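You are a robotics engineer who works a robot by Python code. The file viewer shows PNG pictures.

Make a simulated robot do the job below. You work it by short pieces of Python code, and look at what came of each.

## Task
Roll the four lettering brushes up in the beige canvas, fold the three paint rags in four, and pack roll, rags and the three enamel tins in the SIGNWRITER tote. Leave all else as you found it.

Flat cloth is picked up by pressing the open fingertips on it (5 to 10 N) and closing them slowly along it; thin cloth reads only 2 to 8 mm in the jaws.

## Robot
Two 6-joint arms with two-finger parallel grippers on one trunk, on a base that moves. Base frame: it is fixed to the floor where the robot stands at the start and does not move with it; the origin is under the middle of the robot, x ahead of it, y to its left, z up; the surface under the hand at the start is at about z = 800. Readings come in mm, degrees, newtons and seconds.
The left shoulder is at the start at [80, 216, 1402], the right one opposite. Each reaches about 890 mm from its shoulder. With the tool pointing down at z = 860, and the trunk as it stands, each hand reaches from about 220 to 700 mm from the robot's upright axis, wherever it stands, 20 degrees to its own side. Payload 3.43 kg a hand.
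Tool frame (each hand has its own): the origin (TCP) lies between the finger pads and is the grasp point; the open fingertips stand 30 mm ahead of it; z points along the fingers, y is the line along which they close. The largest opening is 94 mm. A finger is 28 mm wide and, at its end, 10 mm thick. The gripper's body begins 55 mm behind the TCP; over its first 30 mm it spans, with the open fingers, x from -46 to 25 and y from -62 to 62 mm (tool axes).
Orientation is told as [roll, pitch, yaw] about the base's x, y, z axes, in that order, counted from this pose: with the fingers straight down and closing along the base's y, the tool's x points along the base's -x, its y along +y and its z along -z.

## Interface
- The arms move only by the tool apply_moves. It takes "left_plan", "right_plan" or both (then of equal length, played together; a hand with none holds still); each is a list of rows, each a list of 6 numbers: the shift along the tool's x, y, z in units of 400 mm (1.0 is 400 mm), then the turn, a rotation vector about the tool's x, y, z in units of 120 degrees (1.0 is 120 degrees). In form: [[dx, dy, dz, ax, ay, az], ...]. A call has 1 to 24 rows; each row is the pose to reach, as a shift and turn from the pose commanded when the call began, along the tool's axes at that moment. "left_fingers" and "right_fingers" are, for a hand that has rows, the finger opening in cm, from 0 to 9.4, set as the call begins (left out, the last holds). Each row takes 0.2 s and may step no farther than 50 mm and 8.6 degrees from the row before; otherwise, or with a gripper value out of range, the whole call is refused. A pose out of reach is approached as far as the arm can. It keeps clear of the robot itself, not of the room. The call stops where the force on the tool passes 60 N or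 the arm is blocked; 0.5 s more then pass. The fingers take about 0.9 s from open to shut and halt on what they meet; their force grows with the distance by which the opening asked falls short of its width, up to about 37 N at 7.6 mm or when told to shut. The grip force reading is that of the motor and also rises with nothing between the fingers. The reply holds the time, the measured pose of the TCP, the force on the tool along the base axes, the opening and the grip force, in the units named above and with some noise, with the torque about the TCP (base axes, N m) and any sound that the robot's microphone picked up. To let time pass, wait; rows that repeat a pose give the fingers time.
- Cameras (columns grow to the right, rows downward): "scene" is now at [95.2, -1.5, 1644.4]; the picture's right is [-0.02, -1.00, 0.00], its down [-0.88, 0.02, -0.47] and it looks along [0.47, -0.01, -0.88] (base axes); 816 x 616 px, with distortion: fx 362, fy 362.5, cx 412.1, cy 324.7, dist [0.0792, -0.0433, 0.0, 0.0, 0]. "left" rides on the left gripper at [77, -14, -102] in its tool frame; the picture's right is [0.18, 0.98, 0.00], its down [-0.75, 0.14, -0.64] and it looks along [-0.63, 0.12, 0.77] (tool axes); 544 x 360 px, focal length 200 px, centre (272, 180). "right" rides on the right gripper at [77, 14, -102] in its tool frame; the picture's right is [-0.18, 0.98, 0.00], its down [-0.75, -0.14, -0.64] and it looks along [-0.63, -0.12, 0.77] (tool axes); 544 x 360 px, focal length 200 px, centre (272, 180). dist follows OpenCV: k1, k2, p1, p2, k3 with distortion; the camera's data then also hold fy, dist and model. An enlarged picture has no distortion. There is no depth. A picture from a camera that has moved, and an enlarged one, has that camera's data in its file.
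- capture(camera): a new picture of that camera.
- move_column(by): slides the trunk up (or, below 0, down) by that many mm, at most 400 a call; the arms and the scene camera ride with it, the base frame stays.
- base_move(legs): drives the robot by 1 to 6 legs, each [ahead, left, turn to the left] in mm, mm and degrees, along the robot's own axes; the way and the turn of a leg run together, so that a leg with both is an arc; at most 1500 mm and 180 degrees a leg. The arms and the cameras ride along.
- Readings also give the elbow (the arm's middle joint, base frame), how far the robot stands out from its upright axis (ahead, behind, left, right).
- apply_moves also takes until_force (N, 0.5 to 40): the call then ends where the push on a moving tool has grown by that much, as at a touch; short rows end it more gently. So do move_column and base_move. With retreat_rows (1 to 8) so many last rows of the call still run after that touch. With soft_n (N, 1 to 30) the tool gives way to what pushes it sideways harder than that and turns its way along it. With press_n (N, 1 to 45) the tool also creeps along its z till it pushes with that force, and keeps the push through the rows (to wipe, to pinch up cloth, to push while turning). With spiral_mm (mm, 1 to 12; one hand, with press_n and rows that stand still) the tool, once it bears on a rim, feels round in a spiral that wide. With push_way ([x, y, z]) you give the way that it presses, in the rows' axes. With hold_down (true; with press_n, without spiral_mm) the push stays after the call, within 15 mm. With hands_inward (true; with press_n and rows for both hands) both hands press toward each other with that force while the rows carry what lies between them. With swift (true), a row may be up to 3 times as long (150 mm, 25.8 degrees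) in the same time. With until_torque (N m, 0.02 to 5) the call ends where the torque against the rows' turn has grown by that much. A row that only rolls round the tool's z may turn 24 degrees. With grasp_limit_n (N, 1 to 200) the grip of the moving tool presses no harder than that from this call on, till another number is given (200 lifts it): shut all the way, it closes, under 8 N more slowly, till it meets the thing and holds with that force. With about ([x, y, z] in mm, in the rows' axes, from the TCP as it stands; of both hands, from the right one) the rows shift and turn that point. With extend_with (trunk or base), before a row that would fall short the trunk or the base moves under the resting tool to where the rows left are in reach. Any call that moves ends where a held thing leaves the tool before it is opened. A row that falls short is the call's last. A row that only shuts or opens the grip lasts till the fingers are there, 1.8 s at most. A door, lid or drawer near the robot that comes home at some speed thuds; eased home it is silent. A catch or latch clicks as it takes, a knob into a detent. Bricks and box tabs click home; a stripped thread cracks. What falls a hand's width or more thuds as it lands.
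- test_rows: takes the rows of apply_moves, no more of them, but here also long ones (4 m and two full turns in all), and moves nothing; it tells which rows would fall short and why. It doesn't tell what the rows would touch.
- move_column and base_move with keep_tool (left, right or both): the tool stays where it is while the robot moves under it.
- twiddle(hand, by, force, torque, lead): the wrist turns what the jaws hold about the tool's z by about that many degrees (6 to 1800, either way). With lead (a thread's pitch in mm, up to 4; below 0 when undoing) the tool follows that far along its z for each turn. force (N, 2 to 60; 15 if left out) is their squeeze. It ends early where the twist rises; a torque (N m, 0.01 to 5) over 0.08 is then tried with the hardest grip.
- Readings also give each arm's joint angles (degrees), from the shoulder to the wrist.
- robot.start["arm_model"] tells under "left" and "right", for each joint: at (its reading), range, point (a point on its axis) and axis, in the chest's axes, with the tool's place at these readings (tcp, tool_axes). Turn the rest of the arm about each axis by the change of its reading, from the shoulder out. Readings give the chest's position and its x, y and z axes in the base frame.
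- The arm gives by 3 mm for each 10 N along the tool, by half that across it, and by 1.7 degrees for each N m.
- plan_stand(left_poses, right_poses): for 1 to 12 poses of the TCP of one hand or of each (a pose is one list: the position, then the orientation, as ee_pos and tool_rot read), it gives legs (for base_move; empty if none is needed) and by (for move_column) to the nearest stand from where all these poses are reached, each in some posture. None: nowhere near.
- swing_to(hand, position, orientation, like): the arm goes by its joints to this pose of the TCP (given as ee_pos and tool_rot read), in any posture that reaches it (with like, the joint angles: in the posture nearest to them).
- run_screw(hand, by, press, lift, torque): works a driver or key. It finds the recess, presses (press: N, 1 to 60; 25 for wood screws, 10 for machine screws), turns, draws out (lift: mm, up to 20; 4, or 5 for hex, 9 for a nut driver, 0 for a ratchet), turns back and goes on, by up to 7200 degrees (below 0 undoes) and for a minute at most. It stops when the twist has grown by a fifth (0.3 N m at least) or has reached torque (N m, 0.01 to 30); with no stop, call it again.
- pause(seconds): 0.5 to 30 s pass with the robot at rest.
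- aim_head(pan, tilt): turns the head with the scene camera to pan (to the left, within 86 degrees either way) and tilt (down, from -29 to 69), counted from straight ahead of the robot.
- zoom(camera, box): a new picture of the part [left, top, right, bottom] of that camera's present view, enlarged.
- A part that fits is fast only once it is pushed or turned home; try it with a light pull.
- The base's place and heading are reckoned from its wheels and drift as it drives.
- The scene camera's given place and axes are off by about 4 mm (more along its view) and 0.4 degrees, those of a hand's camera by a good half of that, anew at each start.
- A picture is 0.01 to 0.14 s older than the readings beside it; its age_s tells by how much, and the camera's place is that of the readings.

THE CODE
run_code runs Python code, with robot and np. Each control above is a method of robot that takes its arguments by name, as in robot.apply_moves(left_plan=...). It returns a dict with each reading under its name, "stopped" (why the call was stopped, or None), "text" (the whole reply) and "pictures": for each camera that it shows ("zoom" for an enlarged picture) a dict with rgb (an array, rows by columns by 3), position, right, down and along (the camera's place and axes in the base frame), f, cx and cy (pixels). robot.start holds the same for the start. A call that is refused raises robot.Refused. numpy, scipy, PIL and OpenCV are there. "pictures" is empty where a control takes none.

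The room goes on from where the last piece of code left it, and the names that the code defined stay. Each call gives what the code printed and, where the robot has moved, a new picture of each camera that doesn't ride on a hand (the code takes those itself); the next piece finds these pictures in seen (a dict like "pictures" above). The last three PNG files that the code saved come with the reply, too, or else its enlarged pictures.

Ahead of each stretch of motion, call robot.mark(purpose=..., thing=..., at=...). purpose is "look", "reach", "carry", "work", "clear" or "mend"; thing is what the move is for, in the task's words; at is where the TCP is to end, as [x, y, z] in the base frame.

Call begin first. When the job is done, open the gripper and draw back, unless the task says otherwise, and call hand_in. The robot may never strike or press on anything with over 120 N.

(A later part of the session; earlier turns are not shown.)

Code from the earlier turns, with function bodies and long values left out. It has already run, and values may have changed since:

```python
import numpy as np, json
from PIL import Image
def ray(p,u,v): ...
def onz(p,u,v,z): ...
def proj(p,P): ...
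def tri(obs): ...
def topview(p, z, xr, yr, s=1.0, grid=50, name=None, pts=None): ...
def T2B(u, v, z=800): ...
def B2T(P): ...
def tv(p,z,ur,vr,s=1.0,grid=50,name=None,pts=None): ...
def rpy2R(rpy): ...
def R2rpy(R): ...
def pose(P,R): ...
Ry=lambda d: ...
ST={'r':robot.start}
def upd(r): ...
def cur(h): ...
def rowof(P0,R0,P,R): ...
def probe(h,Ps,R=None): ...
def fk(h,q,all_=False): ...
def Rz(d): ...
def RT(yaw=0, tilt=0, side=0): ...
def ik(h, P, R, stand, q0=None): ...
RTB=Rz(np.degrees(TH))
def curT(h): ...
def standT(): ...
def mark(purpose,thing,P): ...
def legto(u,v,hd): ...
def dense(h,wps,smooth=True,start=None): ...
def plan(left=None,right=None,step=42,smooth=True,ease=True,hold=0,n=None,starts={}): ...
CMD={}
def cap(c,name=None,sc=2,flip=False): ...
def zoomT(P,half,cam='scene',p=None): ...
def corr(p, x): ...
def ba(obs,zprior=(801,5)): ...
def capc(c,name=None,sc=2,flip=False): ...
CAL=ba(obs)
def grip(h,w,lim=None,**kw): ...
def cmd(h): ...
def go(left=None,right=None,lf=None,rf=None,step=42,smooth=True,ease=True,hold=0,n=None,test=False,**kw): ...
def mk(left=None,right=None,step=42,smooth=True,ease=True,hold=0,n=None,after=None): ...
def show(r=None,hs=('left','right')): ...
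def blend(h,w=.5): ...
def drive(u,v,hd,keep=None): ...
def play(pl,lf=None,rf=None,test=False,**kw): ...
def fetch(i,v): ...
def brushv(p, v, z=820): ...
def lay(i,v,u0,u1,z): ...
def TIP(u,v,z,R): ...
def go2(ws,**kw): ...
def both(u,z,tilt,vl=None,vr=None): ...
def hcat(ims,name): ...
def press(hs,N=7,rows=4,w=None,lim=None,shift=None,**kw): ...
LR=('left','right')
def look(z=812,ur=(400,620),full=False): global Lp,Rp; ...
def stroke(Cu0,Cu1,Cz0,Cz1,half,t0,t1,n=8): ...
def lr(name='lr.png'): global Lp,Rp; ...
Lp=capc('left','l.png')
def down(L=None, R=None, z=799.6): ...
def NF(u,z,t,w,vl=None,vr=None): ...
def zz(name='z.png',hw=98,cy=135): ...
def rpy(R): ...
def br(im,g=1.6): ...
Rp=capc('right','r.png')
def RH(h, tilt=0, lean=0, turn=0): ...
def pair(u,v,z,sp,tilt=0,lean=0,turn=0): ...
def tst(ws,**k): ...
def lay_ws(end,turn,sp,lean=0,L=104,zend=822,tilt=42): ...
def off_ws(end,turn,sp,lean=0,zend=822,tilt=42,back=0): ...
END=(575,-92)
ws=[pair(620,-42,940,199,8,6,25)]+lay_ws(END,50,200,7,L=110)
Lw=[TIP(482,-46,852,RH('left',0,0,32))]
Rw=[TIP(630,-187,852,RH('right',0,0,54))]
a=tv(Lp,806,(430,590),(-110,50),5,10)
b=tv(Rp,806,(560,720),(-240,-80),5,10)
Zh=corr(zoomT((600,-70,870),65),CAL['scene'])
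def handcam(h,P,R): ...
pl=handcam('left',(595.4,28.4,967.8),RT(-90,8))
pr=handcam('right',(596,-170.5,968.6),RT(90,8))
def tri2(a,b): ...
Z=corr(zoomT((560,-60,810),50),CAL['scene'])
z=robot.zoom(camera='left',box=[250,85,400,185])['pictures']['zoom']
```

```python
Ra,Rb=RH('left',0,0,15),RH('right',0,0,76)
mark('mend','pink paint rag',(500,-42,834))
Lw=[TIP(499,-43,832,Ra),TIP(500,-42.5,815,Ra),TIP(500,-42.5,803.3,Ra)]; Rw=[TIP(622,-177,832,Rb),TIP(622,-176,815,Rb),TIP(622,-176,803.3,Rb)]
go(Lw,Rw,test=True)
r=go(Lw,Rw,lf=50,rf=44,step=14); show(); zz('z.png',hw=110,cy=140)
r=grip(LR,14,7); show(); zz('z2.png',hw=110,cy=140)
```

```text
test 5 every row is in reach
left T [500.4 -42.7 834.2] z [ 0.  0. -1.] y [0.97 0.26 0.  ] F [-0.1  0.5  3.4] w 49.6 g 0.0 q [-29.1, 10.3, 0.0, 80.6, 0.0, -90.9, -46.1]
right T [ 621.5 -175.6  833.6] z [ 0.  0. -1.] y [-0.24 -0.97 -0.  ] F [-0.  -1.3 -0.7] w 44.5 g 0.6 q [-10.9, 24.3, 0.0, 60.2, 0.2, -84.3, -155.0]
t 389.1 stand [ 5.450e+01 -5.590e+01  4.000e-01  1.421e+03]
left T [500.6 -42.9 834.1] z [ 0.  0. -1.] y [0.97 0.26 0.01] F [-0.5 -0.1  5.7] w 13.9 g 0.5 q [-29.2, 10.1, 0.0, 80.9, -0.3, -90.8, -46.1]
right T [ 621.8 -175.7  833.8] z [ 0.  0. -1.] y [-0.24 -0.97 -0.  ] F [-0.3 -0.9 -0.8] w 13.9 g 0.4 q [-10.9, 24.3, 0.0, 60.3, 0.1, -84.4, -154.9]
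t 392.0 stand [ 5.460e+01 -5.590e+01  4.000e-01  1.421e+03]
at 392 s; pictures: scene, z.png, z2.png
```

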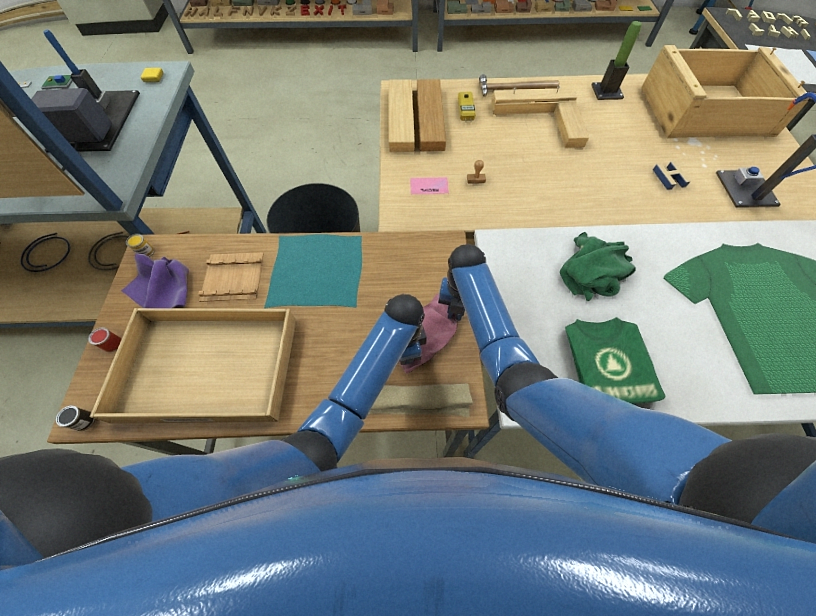

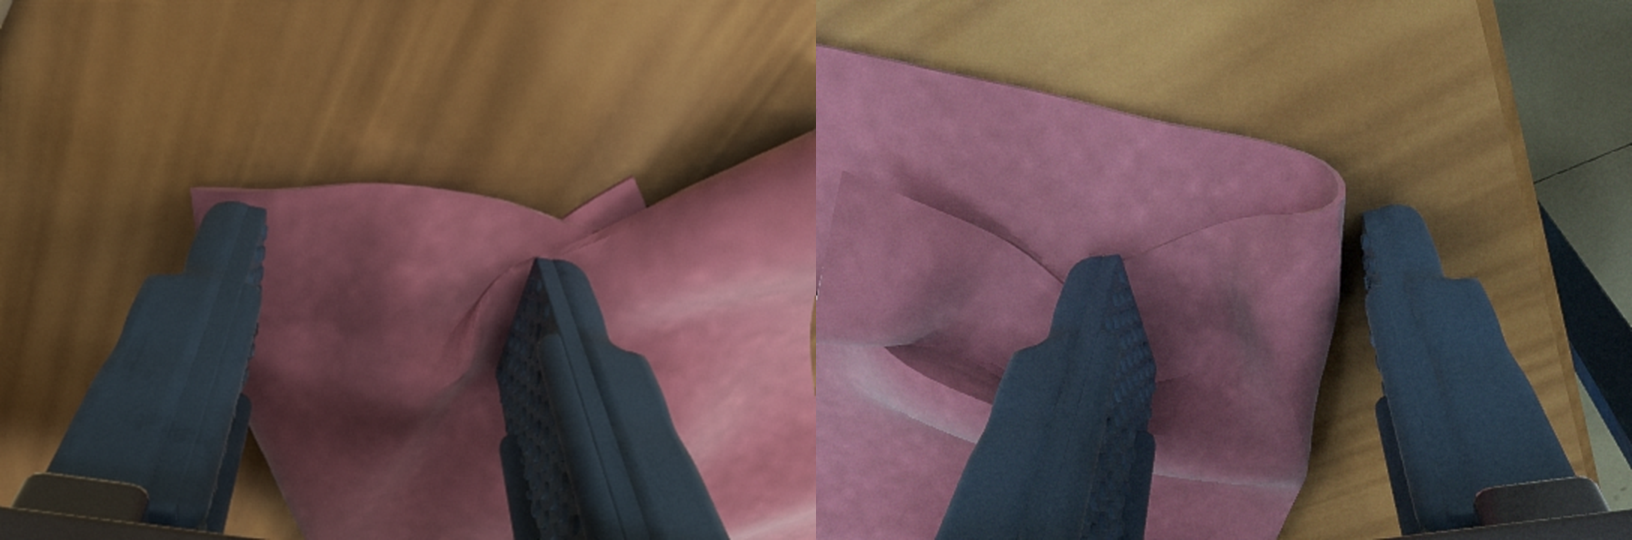

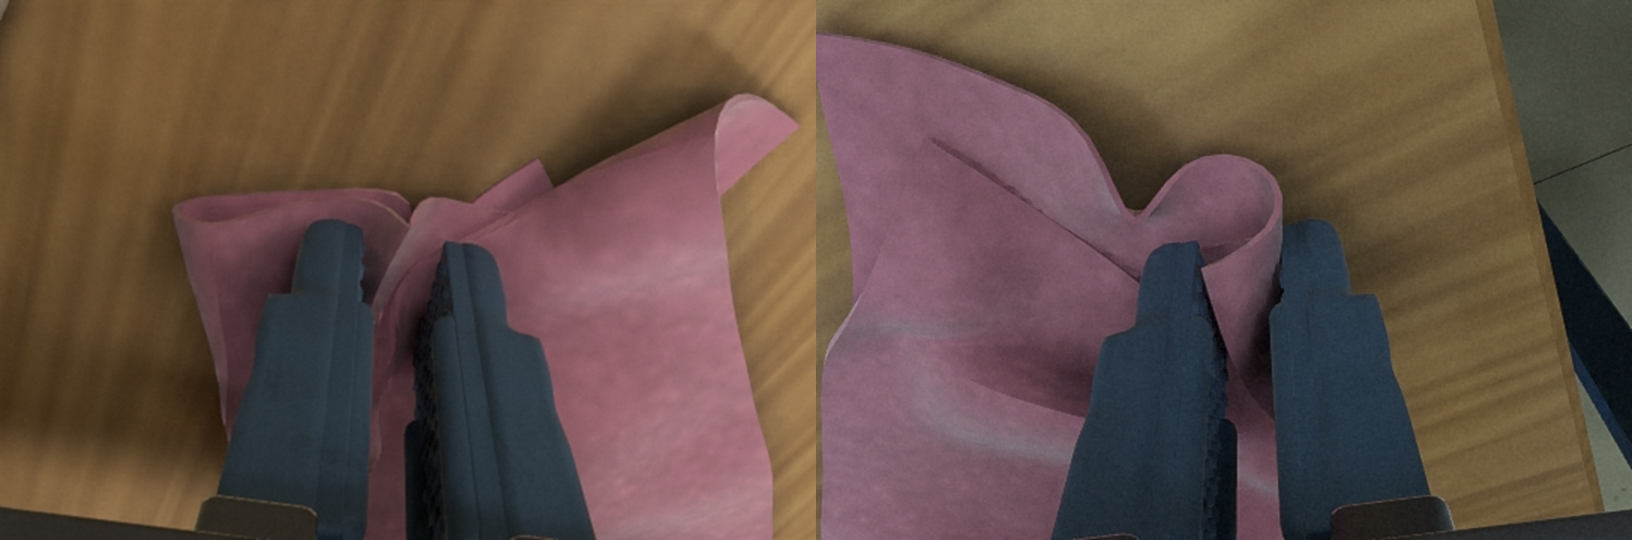

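```python
r=grip(LR,0,20); CMD.clear(); show()
if min(ST['r']['left_width'],ST['r']['right_width'])>1.5:
    if max(ST['r']['left_width'],ST['r']['right_width'])>8: r=grip(LR,0,200); show()
    mark('mend','pink paint rag',(560,30,975))
    ws=[pair(575,-95,860,190,3,0,47),pair(640,-20,950,202,12,0,48)]
    print(tst(ws))
    r=go2(ws,step=28); show(); lr()
    Z=corr(zoomT((640,-20,880),70),CAL['scene']); Image.fromarray(Z['rgb']).resize((1224,918),Image.LANCZOS).save('z.png')
    zz('z2.png',hw=90,cy=105)
```

```text
left T [500.2 -43.  834.3] z [ 0.  0. -1.] y [0.97 0.26 0.  ] F [-0.6 -0.2  4.2] w 3.0 g 18.9 q [-29.2, 10.2, 0.0, 80.7, -0.1, -91.0, -46.2]
right T [ 621.7 -175.6  834.3] z [ 0.01  0.   -1.  ] y [-0.24 -0.97 -0.01] F [-0.9 -1.   1.2] w 4.3 g 18.2 q [-10.9, 24.1, 0.0, 60.6, 0.2, -84.3, -155.0]
t 393.7 stand [ 5.460e+01 -5.590e+01  4.000e-01  1.421e+03]
every row is in reach
left T [561.6  44.1 978.3] z [ 0.13  0.15 -0.98] y [0.65 0.73 0.2 ] F [ 1.6 -1.8  2.1] w 3.0 g 19.4 q [-20.4, 14.0, 0.0, 101.1, -11.7, -110.6, -26.3]
right T [712.  -90.2 978. ] z [ 0.13  0.15 -0.98] y [-0.65 -0.73 -0.2 ] F [-2.6  1.7 -1.6] w 2.9 g 18.3 q [-15.1, 37.7, 0.0, 63.0, 6.3, -91.0, -122.1]
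t 396.8 stand [ 5.460e+01 -5.590e+01  4.000e-01  1.421e+03]
at 398 s; pictures: scene, lr.png, z.png, z2.png
```

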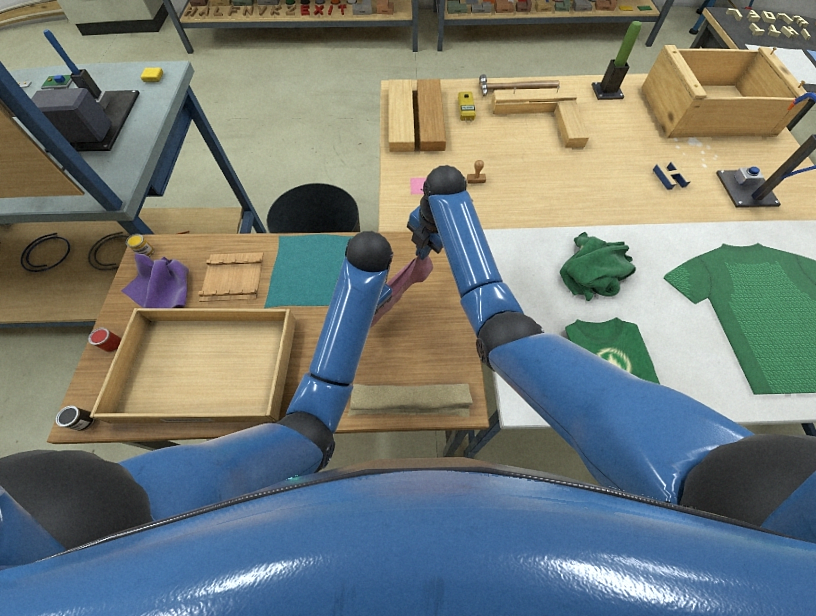

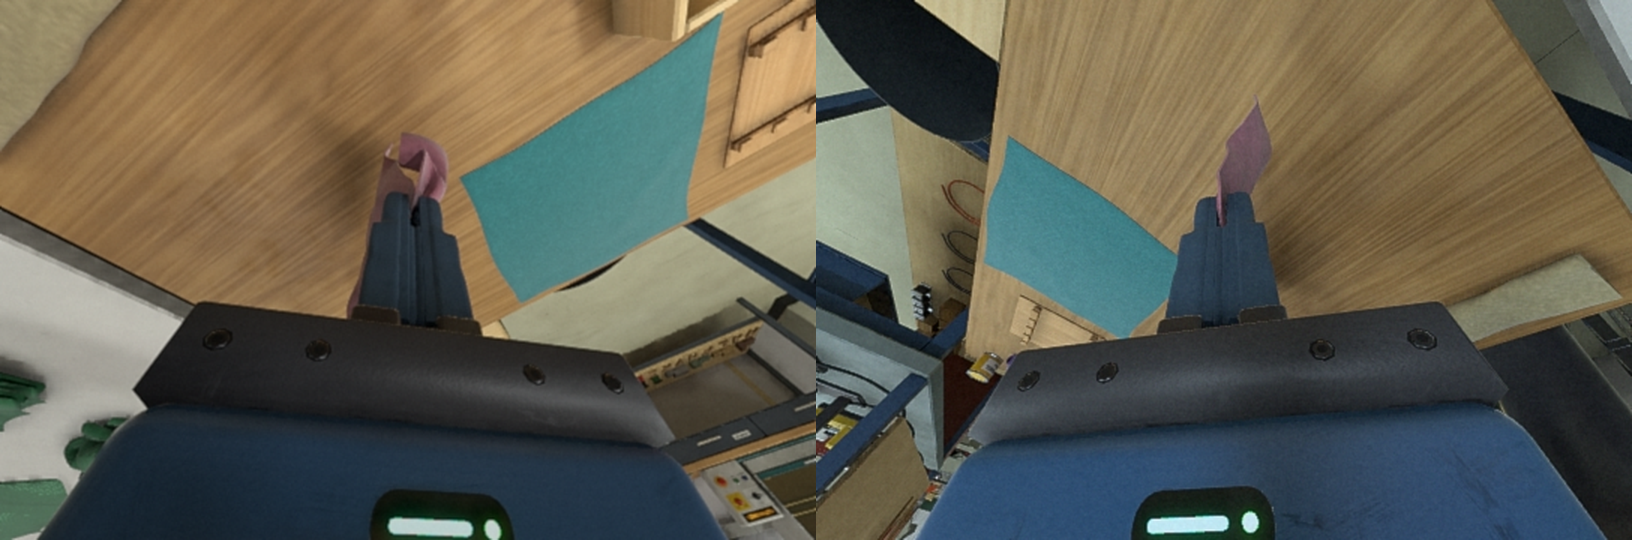

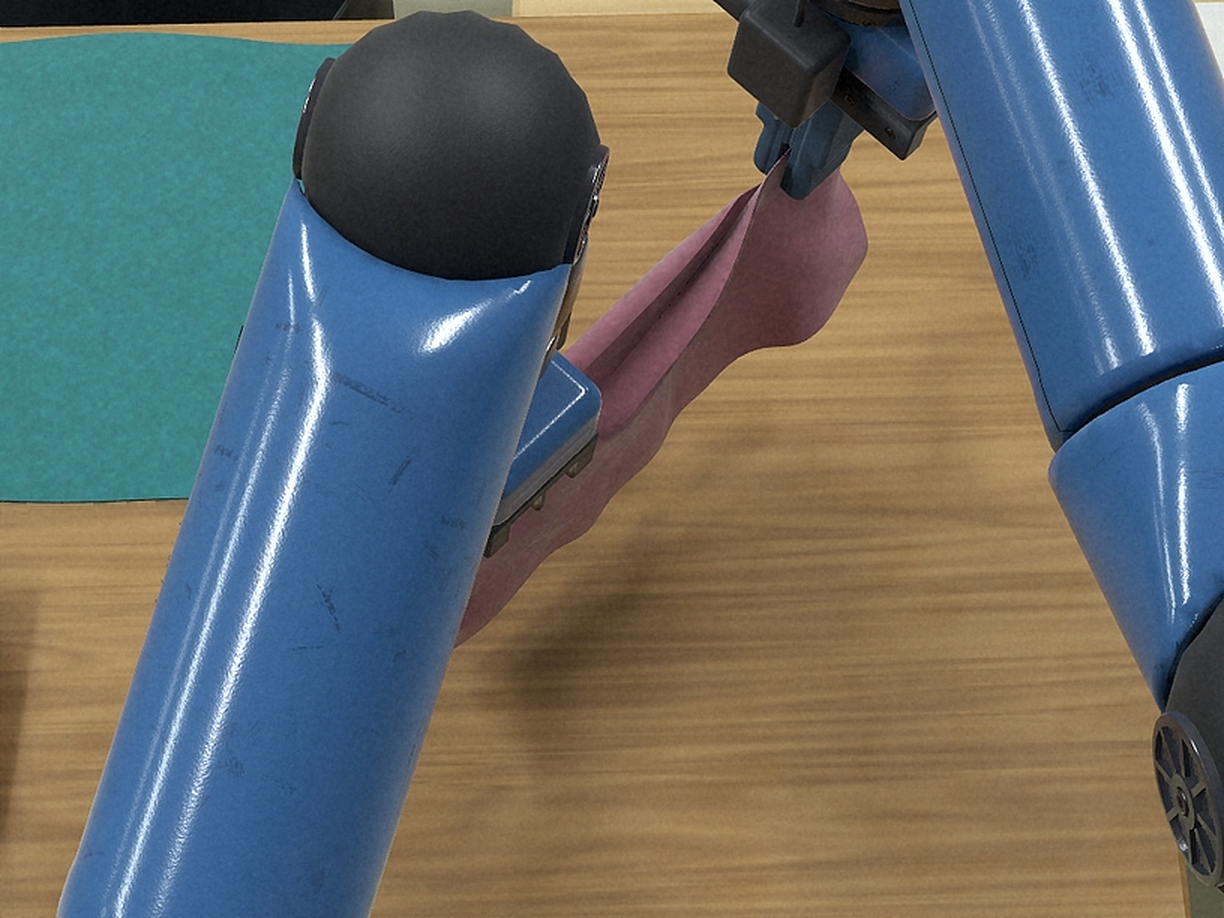

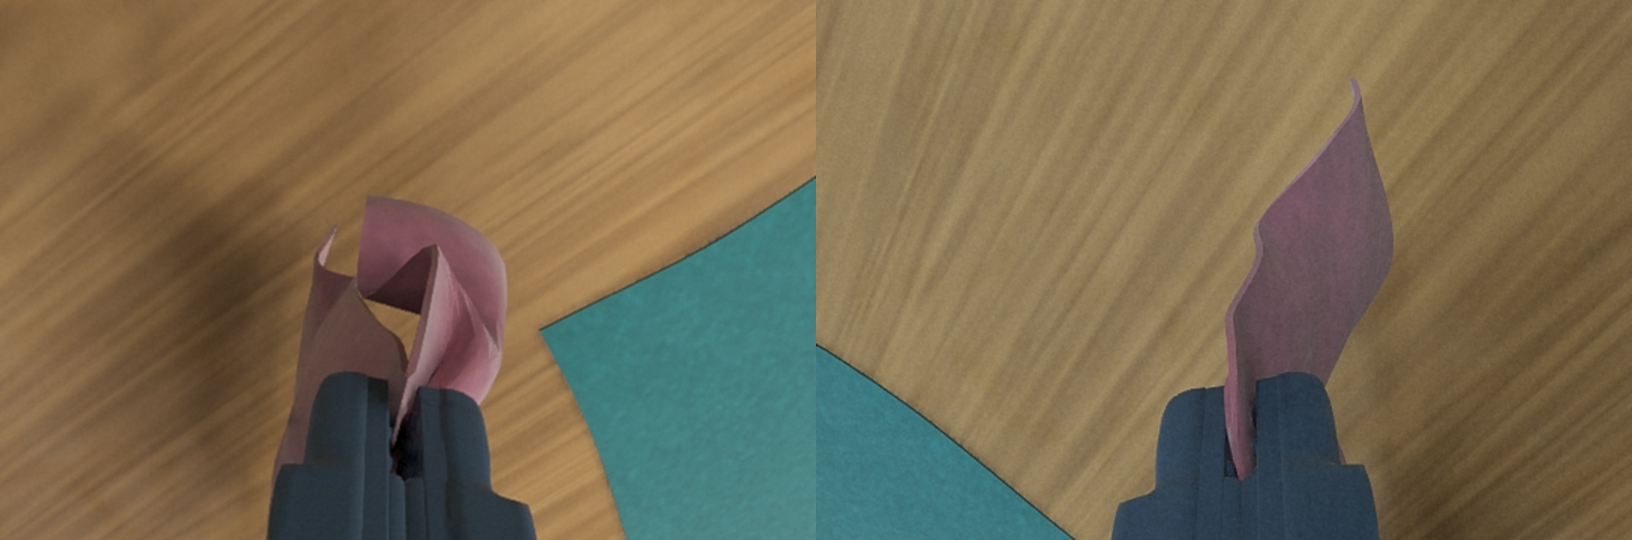

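```python
END=(562,-106)
ws=lay_ws(END,48,201,0,L=112)[1:]
print(tst(ws))
mark('work','pink paint rag',(475,-55,845))
r=go2(ws,step=22); show(); lr()
Z=corr(zoomT((590,-60,810),62),CAL['scene']); Image.fromarray(Z['rgb']).resize((1224,918),Image.LANCZOS).save('z.png')
zz('z2.png',hw=120,cy=120)
```

```text
every row is in reach
left T [474.  -53.6 843.9] z [ 0.45  0.49 -0.75] y [0.5  0.55 0.67] F [-0.5  1.4  1.5] w 3.0 g 19.5 q [-51.9, 8.3, 0.0, 75.5, -41.1, -91.7, 11.5]
right T [ 622.7 -189.2  843.8] z [ 0.45  0.5  -0.74] y [-0.5  -0.55 -0.67] F [-2.1  2.8  0.7] w 2.9 g 18.2 q [3.0, 7.5, 0.0, 76.5, 36.5, -60.1, -152.6]
t 400.9 stand [ 5.460e+01 -5.590e+01  4.000e-01  1.421e+03]
at 401 s; pictures: scene, lr.png, z.png, z2.png
```

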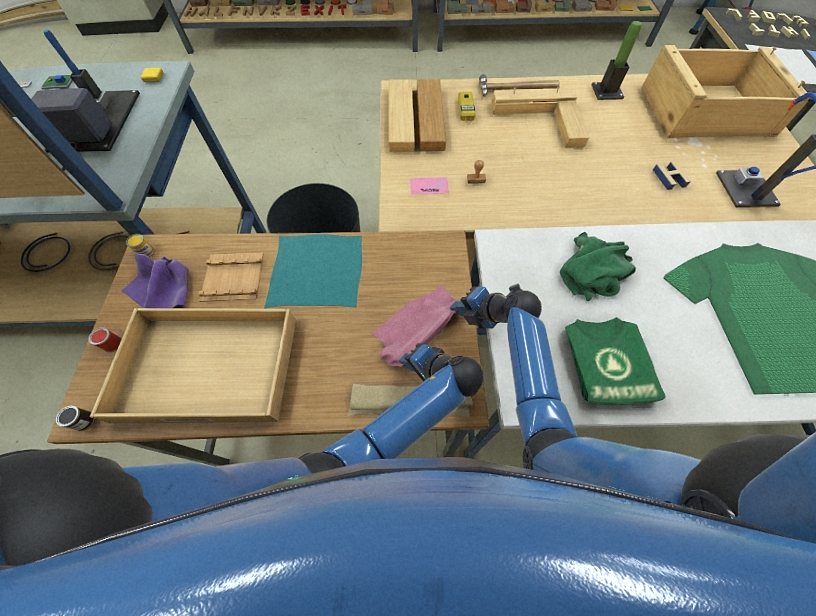

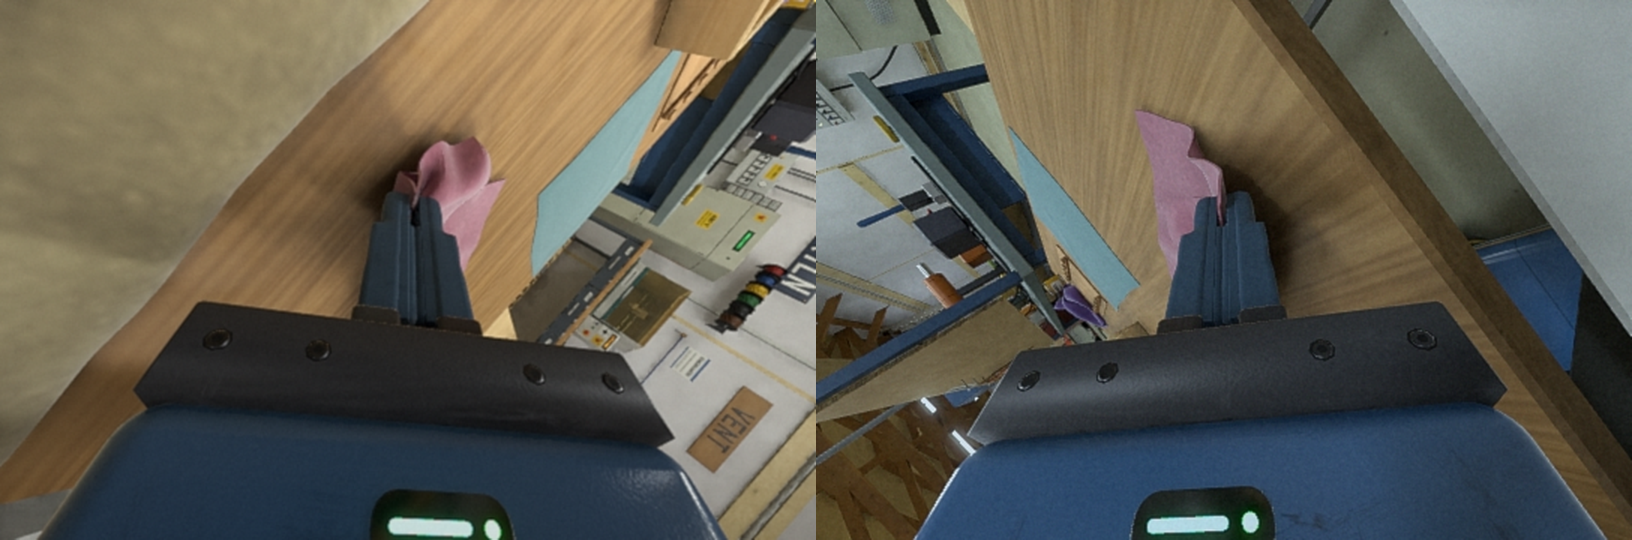

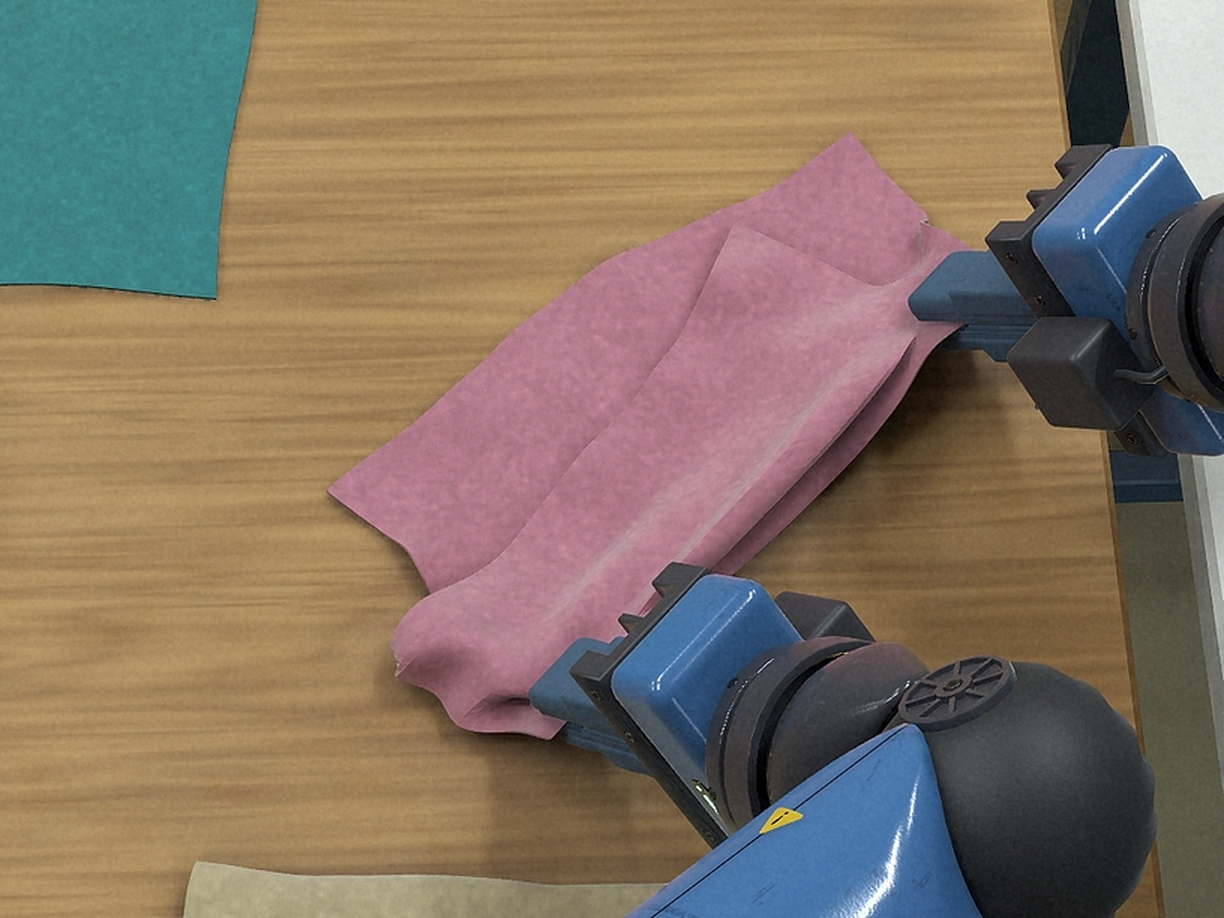

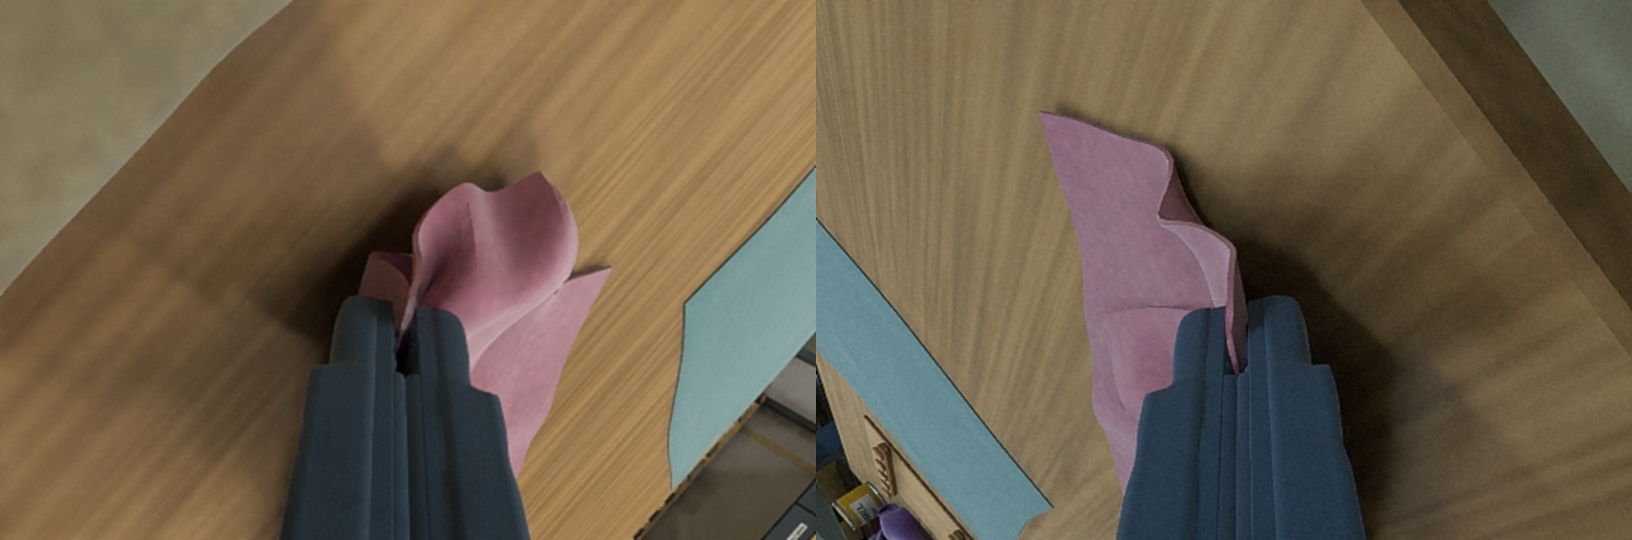

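```python
mark('clear','pink paint rag',(470,-70,890))
r=go([cmd('left')],[cmd('right')],lf=24,rf=24,n=1,hold=1,grasp_limit_n=200)
r=go2(off_ws(END,48,201,0,back=6),step=16,ease=False); show(); lr()
Z=corr(zoomT((590,-60,810),75),CAL['scene']); tv(Z,802,(430,760),(-230,110),2.5,25,'top.png')
```

```text
left T [448.1 -81.6 881.8] z [ 0.4   0.44 -0.81] y [0.54 0.6  0.59] F [-0.7  1.2  2.6] w 24.0 g 0.2 q [-55.1, 7.7, 0.0, 85.4, -35.9, -99.8, 8.7]
right T [ 598.1 -216.2  882.5] z [ 0.4   0.43 -0.81] y [-0.54 -0.6  -0.58] F [-1.9  0.6 -1.4] w 23.8 g 0.1 q [5.2, 4.3, 0.0, 89.9, 29.1, -72.8, -146.2]
t 403.1 stand [ 5.460e+01 -5.590e+01  4.000e-01  1.421e+03]
at 403 s; pictures: scene, lr.png, top.png
```

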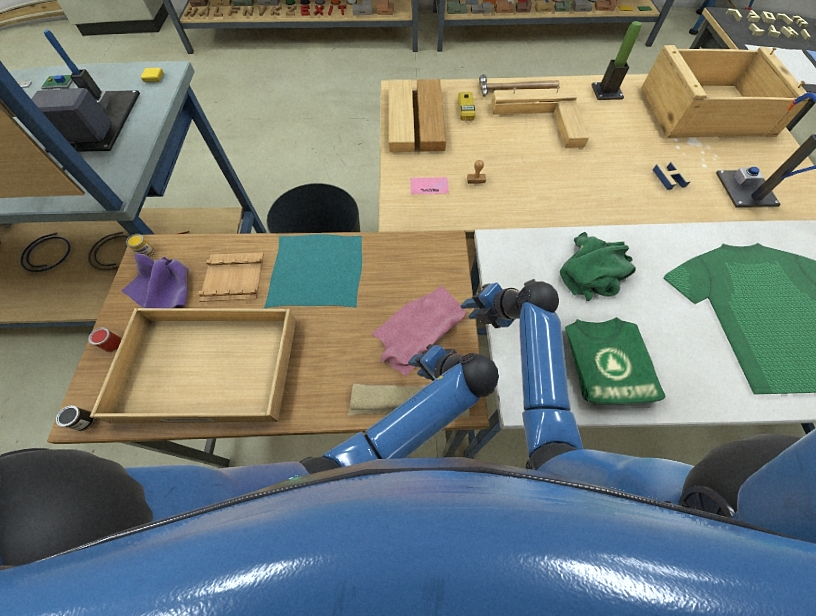

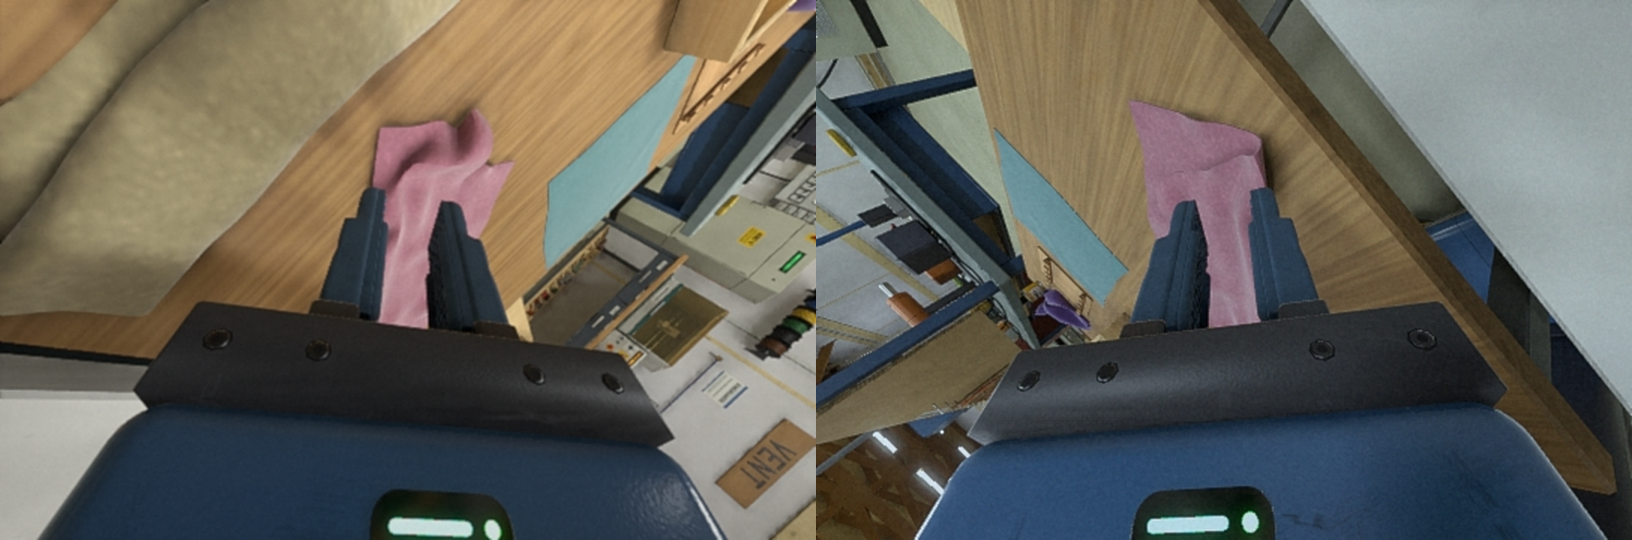

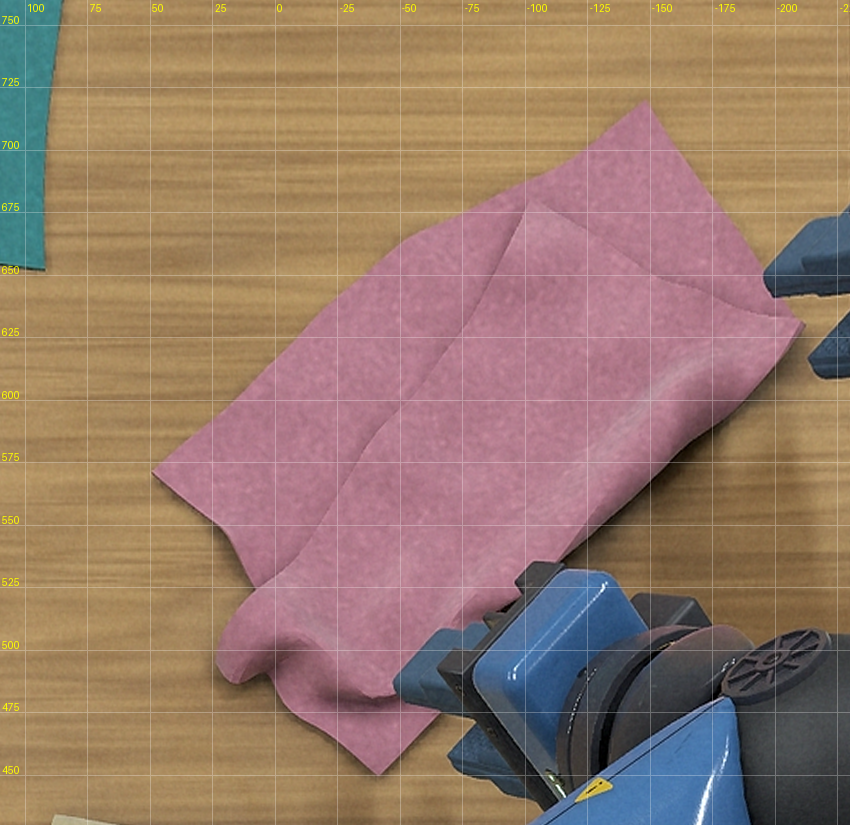

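```python
mark('mend','pink paint rag',(562,20,855))
r=drive(110,-56,0.4)
Ra=RH('left',0,0,37); Rb=RH('right',0,0,35)
Lw=[TIP(545,-10,862,RH('left',12,0,40)),TIP(562,20,835,Ra)]; Rw=[TIP(682,-168,858,RH('right',12,0,40)),TIP(690,-151,828,Rb)]
go(Lw,Rw,test=True)
r=go(Lw,Rw,lf=44,rf=44); show(); lr()
a=tv(Lp,802,(490,620),(-40,90),5,10); b=tv(Rp,802,(620,750),(-220,-90),5,10)
hcat([a,b],'top.png')
```

```text
STOPPED stopped in leg 1: the robot was blocked (the scanner: something stands in the base's way); the commanded pose is now the measured one
test 6 every row is in reach
left T [561.7  20.2 865.6] z [-0. -0. -1.] y [ 0.8  0.6 -0. ] F [-1.  -0.9  2.7] w 43.9 g 0.2 q [-19.2, 11.2, 0.0, 85.1, 0.2, -96.2, -34.1]
right T [ 690.1 -150.9  858.6] z [-0. -0. -1.] y [-0.82 -0.57  0.  ] F [-1.6 -1.5 -0.1] w 43.8 g 0.0 q [-12.7, 34.2, 0.0, 48.3, -0.1, -82.6, -112.0]
t 407.6 stand [ 7.920e+01 -5.340e+01  2.000e-01  1.421e+03]
['stops so far: 1']
at 408 s; pictures: scene, lr.png, top.png
```

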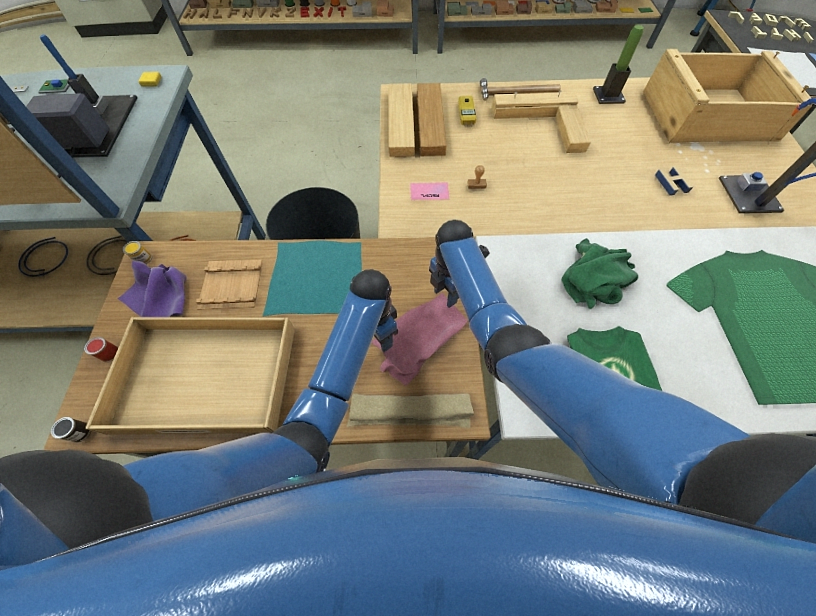

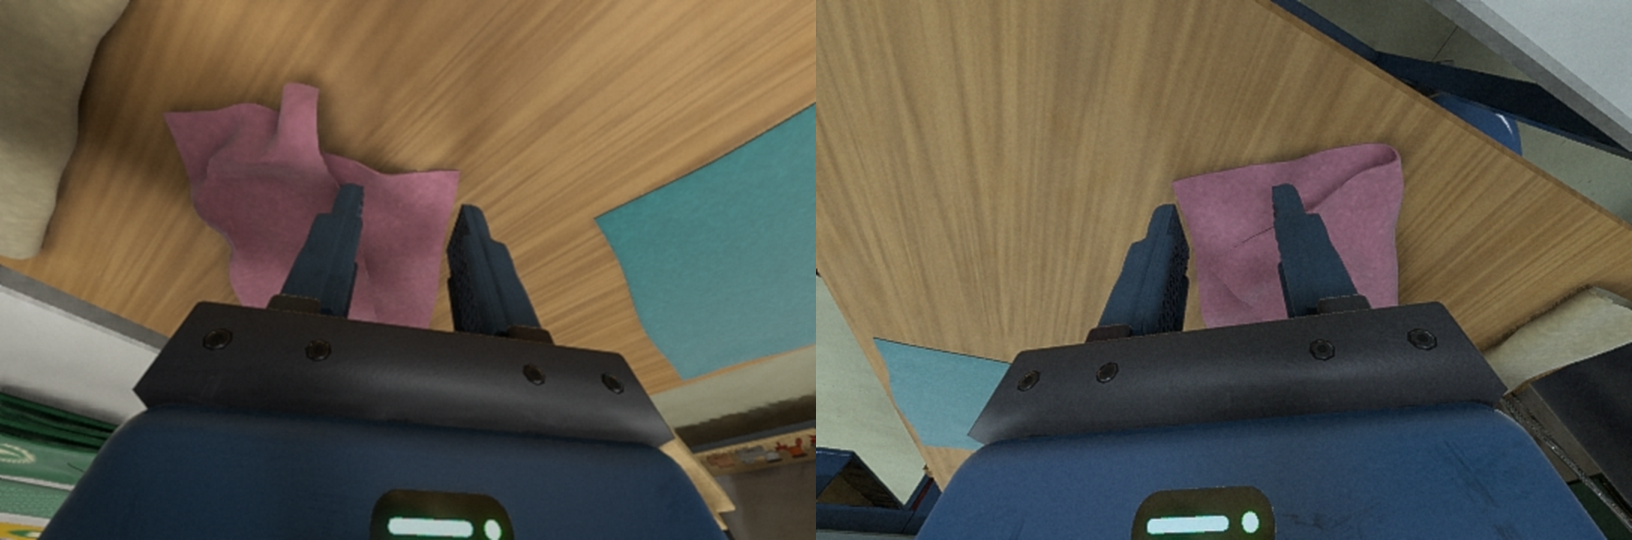

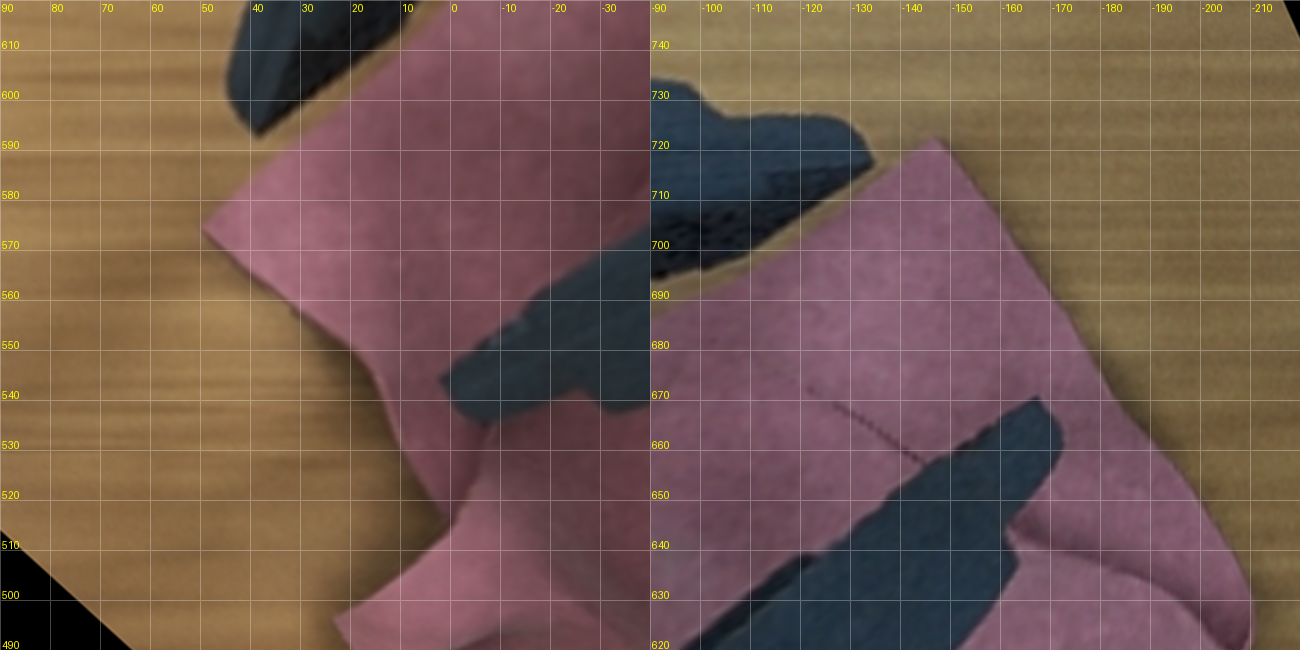

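```python
Ra=RH('left',0,0,38); Rb=RH('right',0,0,34)
mark('mend','pink paint rag',(564.5,20,831))
r=go([TIP(564.5,20,815,Ra),TIP(564.5,20,805,Ra),TIP(564.5,20,799.1,Ra)],[TIP(692,-149,814,Rb),TIP(692,-149,805,Rb),TIP(692,-149,799.1,Rb)],step=8,ease=False,smooth=False); show()
r=grip(LR,0,7); CMD.clear(); show(); zz('z2.png',hw=110,cy=140)
```

```text
left T [564.9  20.4 831.5] z [ 0. -0. -1.] y [ 0.79  0.61 -0.  ] F [ 0.1 -0.7  5.9] w 43.9 g 0.1 q [-19.1, 12.1, 0.0, 77.6, 0.1, -89.6, -33.4]
right T [ 692.4 -148.8  831.5] z [-0. -0. -1.] y [-0.83 -0.56  0.  ] F [ 1.4 -2.1  4.1] w 43.8 g 0.1 q [-12.8, 37.8, 0.0, 36.4, -0.1, -74.3, -110.9]
t 409.0 stand [ 7.9300e+01 -5.3400e+01  2.0000e-01  1.4213e+03]
['stops so far: 1']
left T [564.6  19.4 831.5] z [ 0. -0. -1.] y [0.79 0.61 0.  ] F [-0.5 -3.1  7.8] w 3.0 g 5.5 q [-19.2, 12.1, 0.0, 77.7, 0.0, -89.7, -33.0]
right T [ 691.9 -149.   831.6] z [ 0. -0. -1.] y [-0.83 -0.56 -0.  ] F [-0.8 -2.1  4.2] w 2.9 g 9.7 q [-12.8, 37.4, 0.0, 37.4, -0.1, -74.7, -110.9]
t 412.2 stand [ 7.920e+01 -5.340e+01  2.000e-01  1.421e+03]
['stops so far: 1']
at 412 s; pictures: scene, z2.png
```

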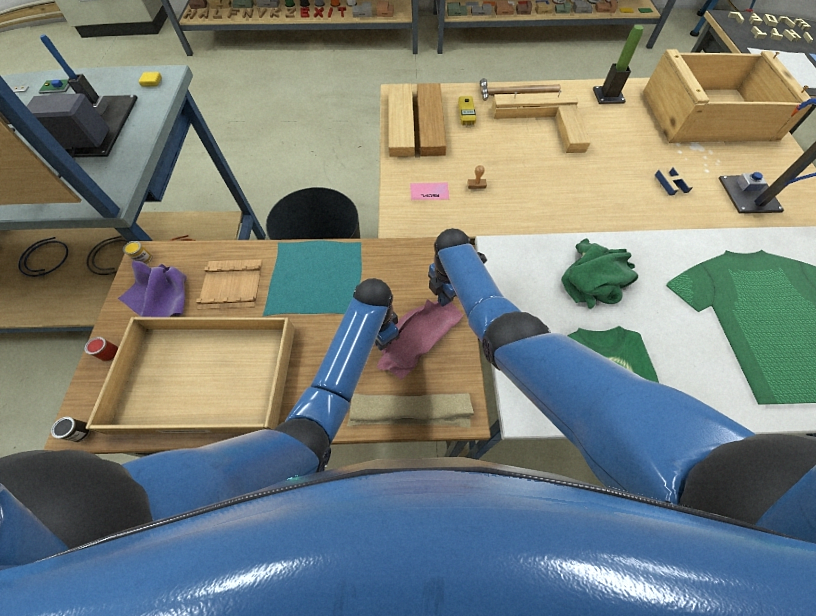

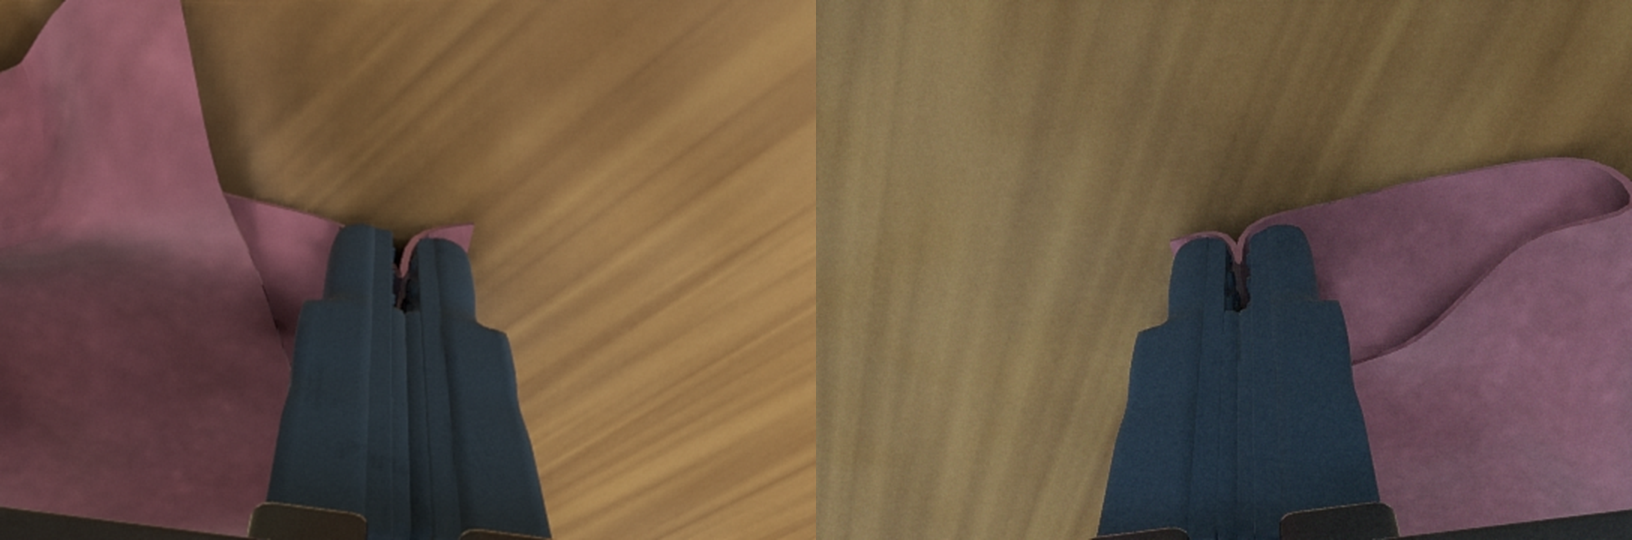

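```python
mark('mend','pink paint rag',(745,40,1052))
ws=[pair(640,-58,860,210,3,0,33),pair(700,-60,960,210,14,0,16),pair(755,-65,1026,210,24,0,0)]
wl=[pair(730,-65,985,210,28),pair(660,-65,912,210,34),pair(590,-65,845,210,40),pair(548,-65,822,210,42)]
print(tst(ws+wl))
r=go2(ws,step=34,lf=0,rf=0,grasp_limit_n=15); show(); lr()
Z=corr(zoomT((755,-65,920),70),CAL['scene']); Image.fromarray(Z['rgb']).save('z.png')
```

```text
every row is in reach
left T [ 743.5   40.9 1050.2] z [ 0.4   0.   -0.91] y [0.91 0.   0.4 ] F [-2.  -0.7  0. ] w 2.7 g 15.6 q [-13.5, 30.4, 0.0, 86.5, -5.4, -93.6, -78.0]
right T [ 743.4 -170.4 1050.5] z [ 0.41  0.   -0.91] y [-0.91 -0.   -0.41] F [-1.7 -0.5  0.3] w 2.7 g 16.0 q [-11.2, 29.6, 0.0, 88.0, -4.4, -94.0, -79.9]
t 414.5 stand [ 7.920e+01 -5.340e+01  2.000e-01  1.421e+03]
['stops so far: 1']
at 416 s; pictures: scene, lr.png, z.png
```

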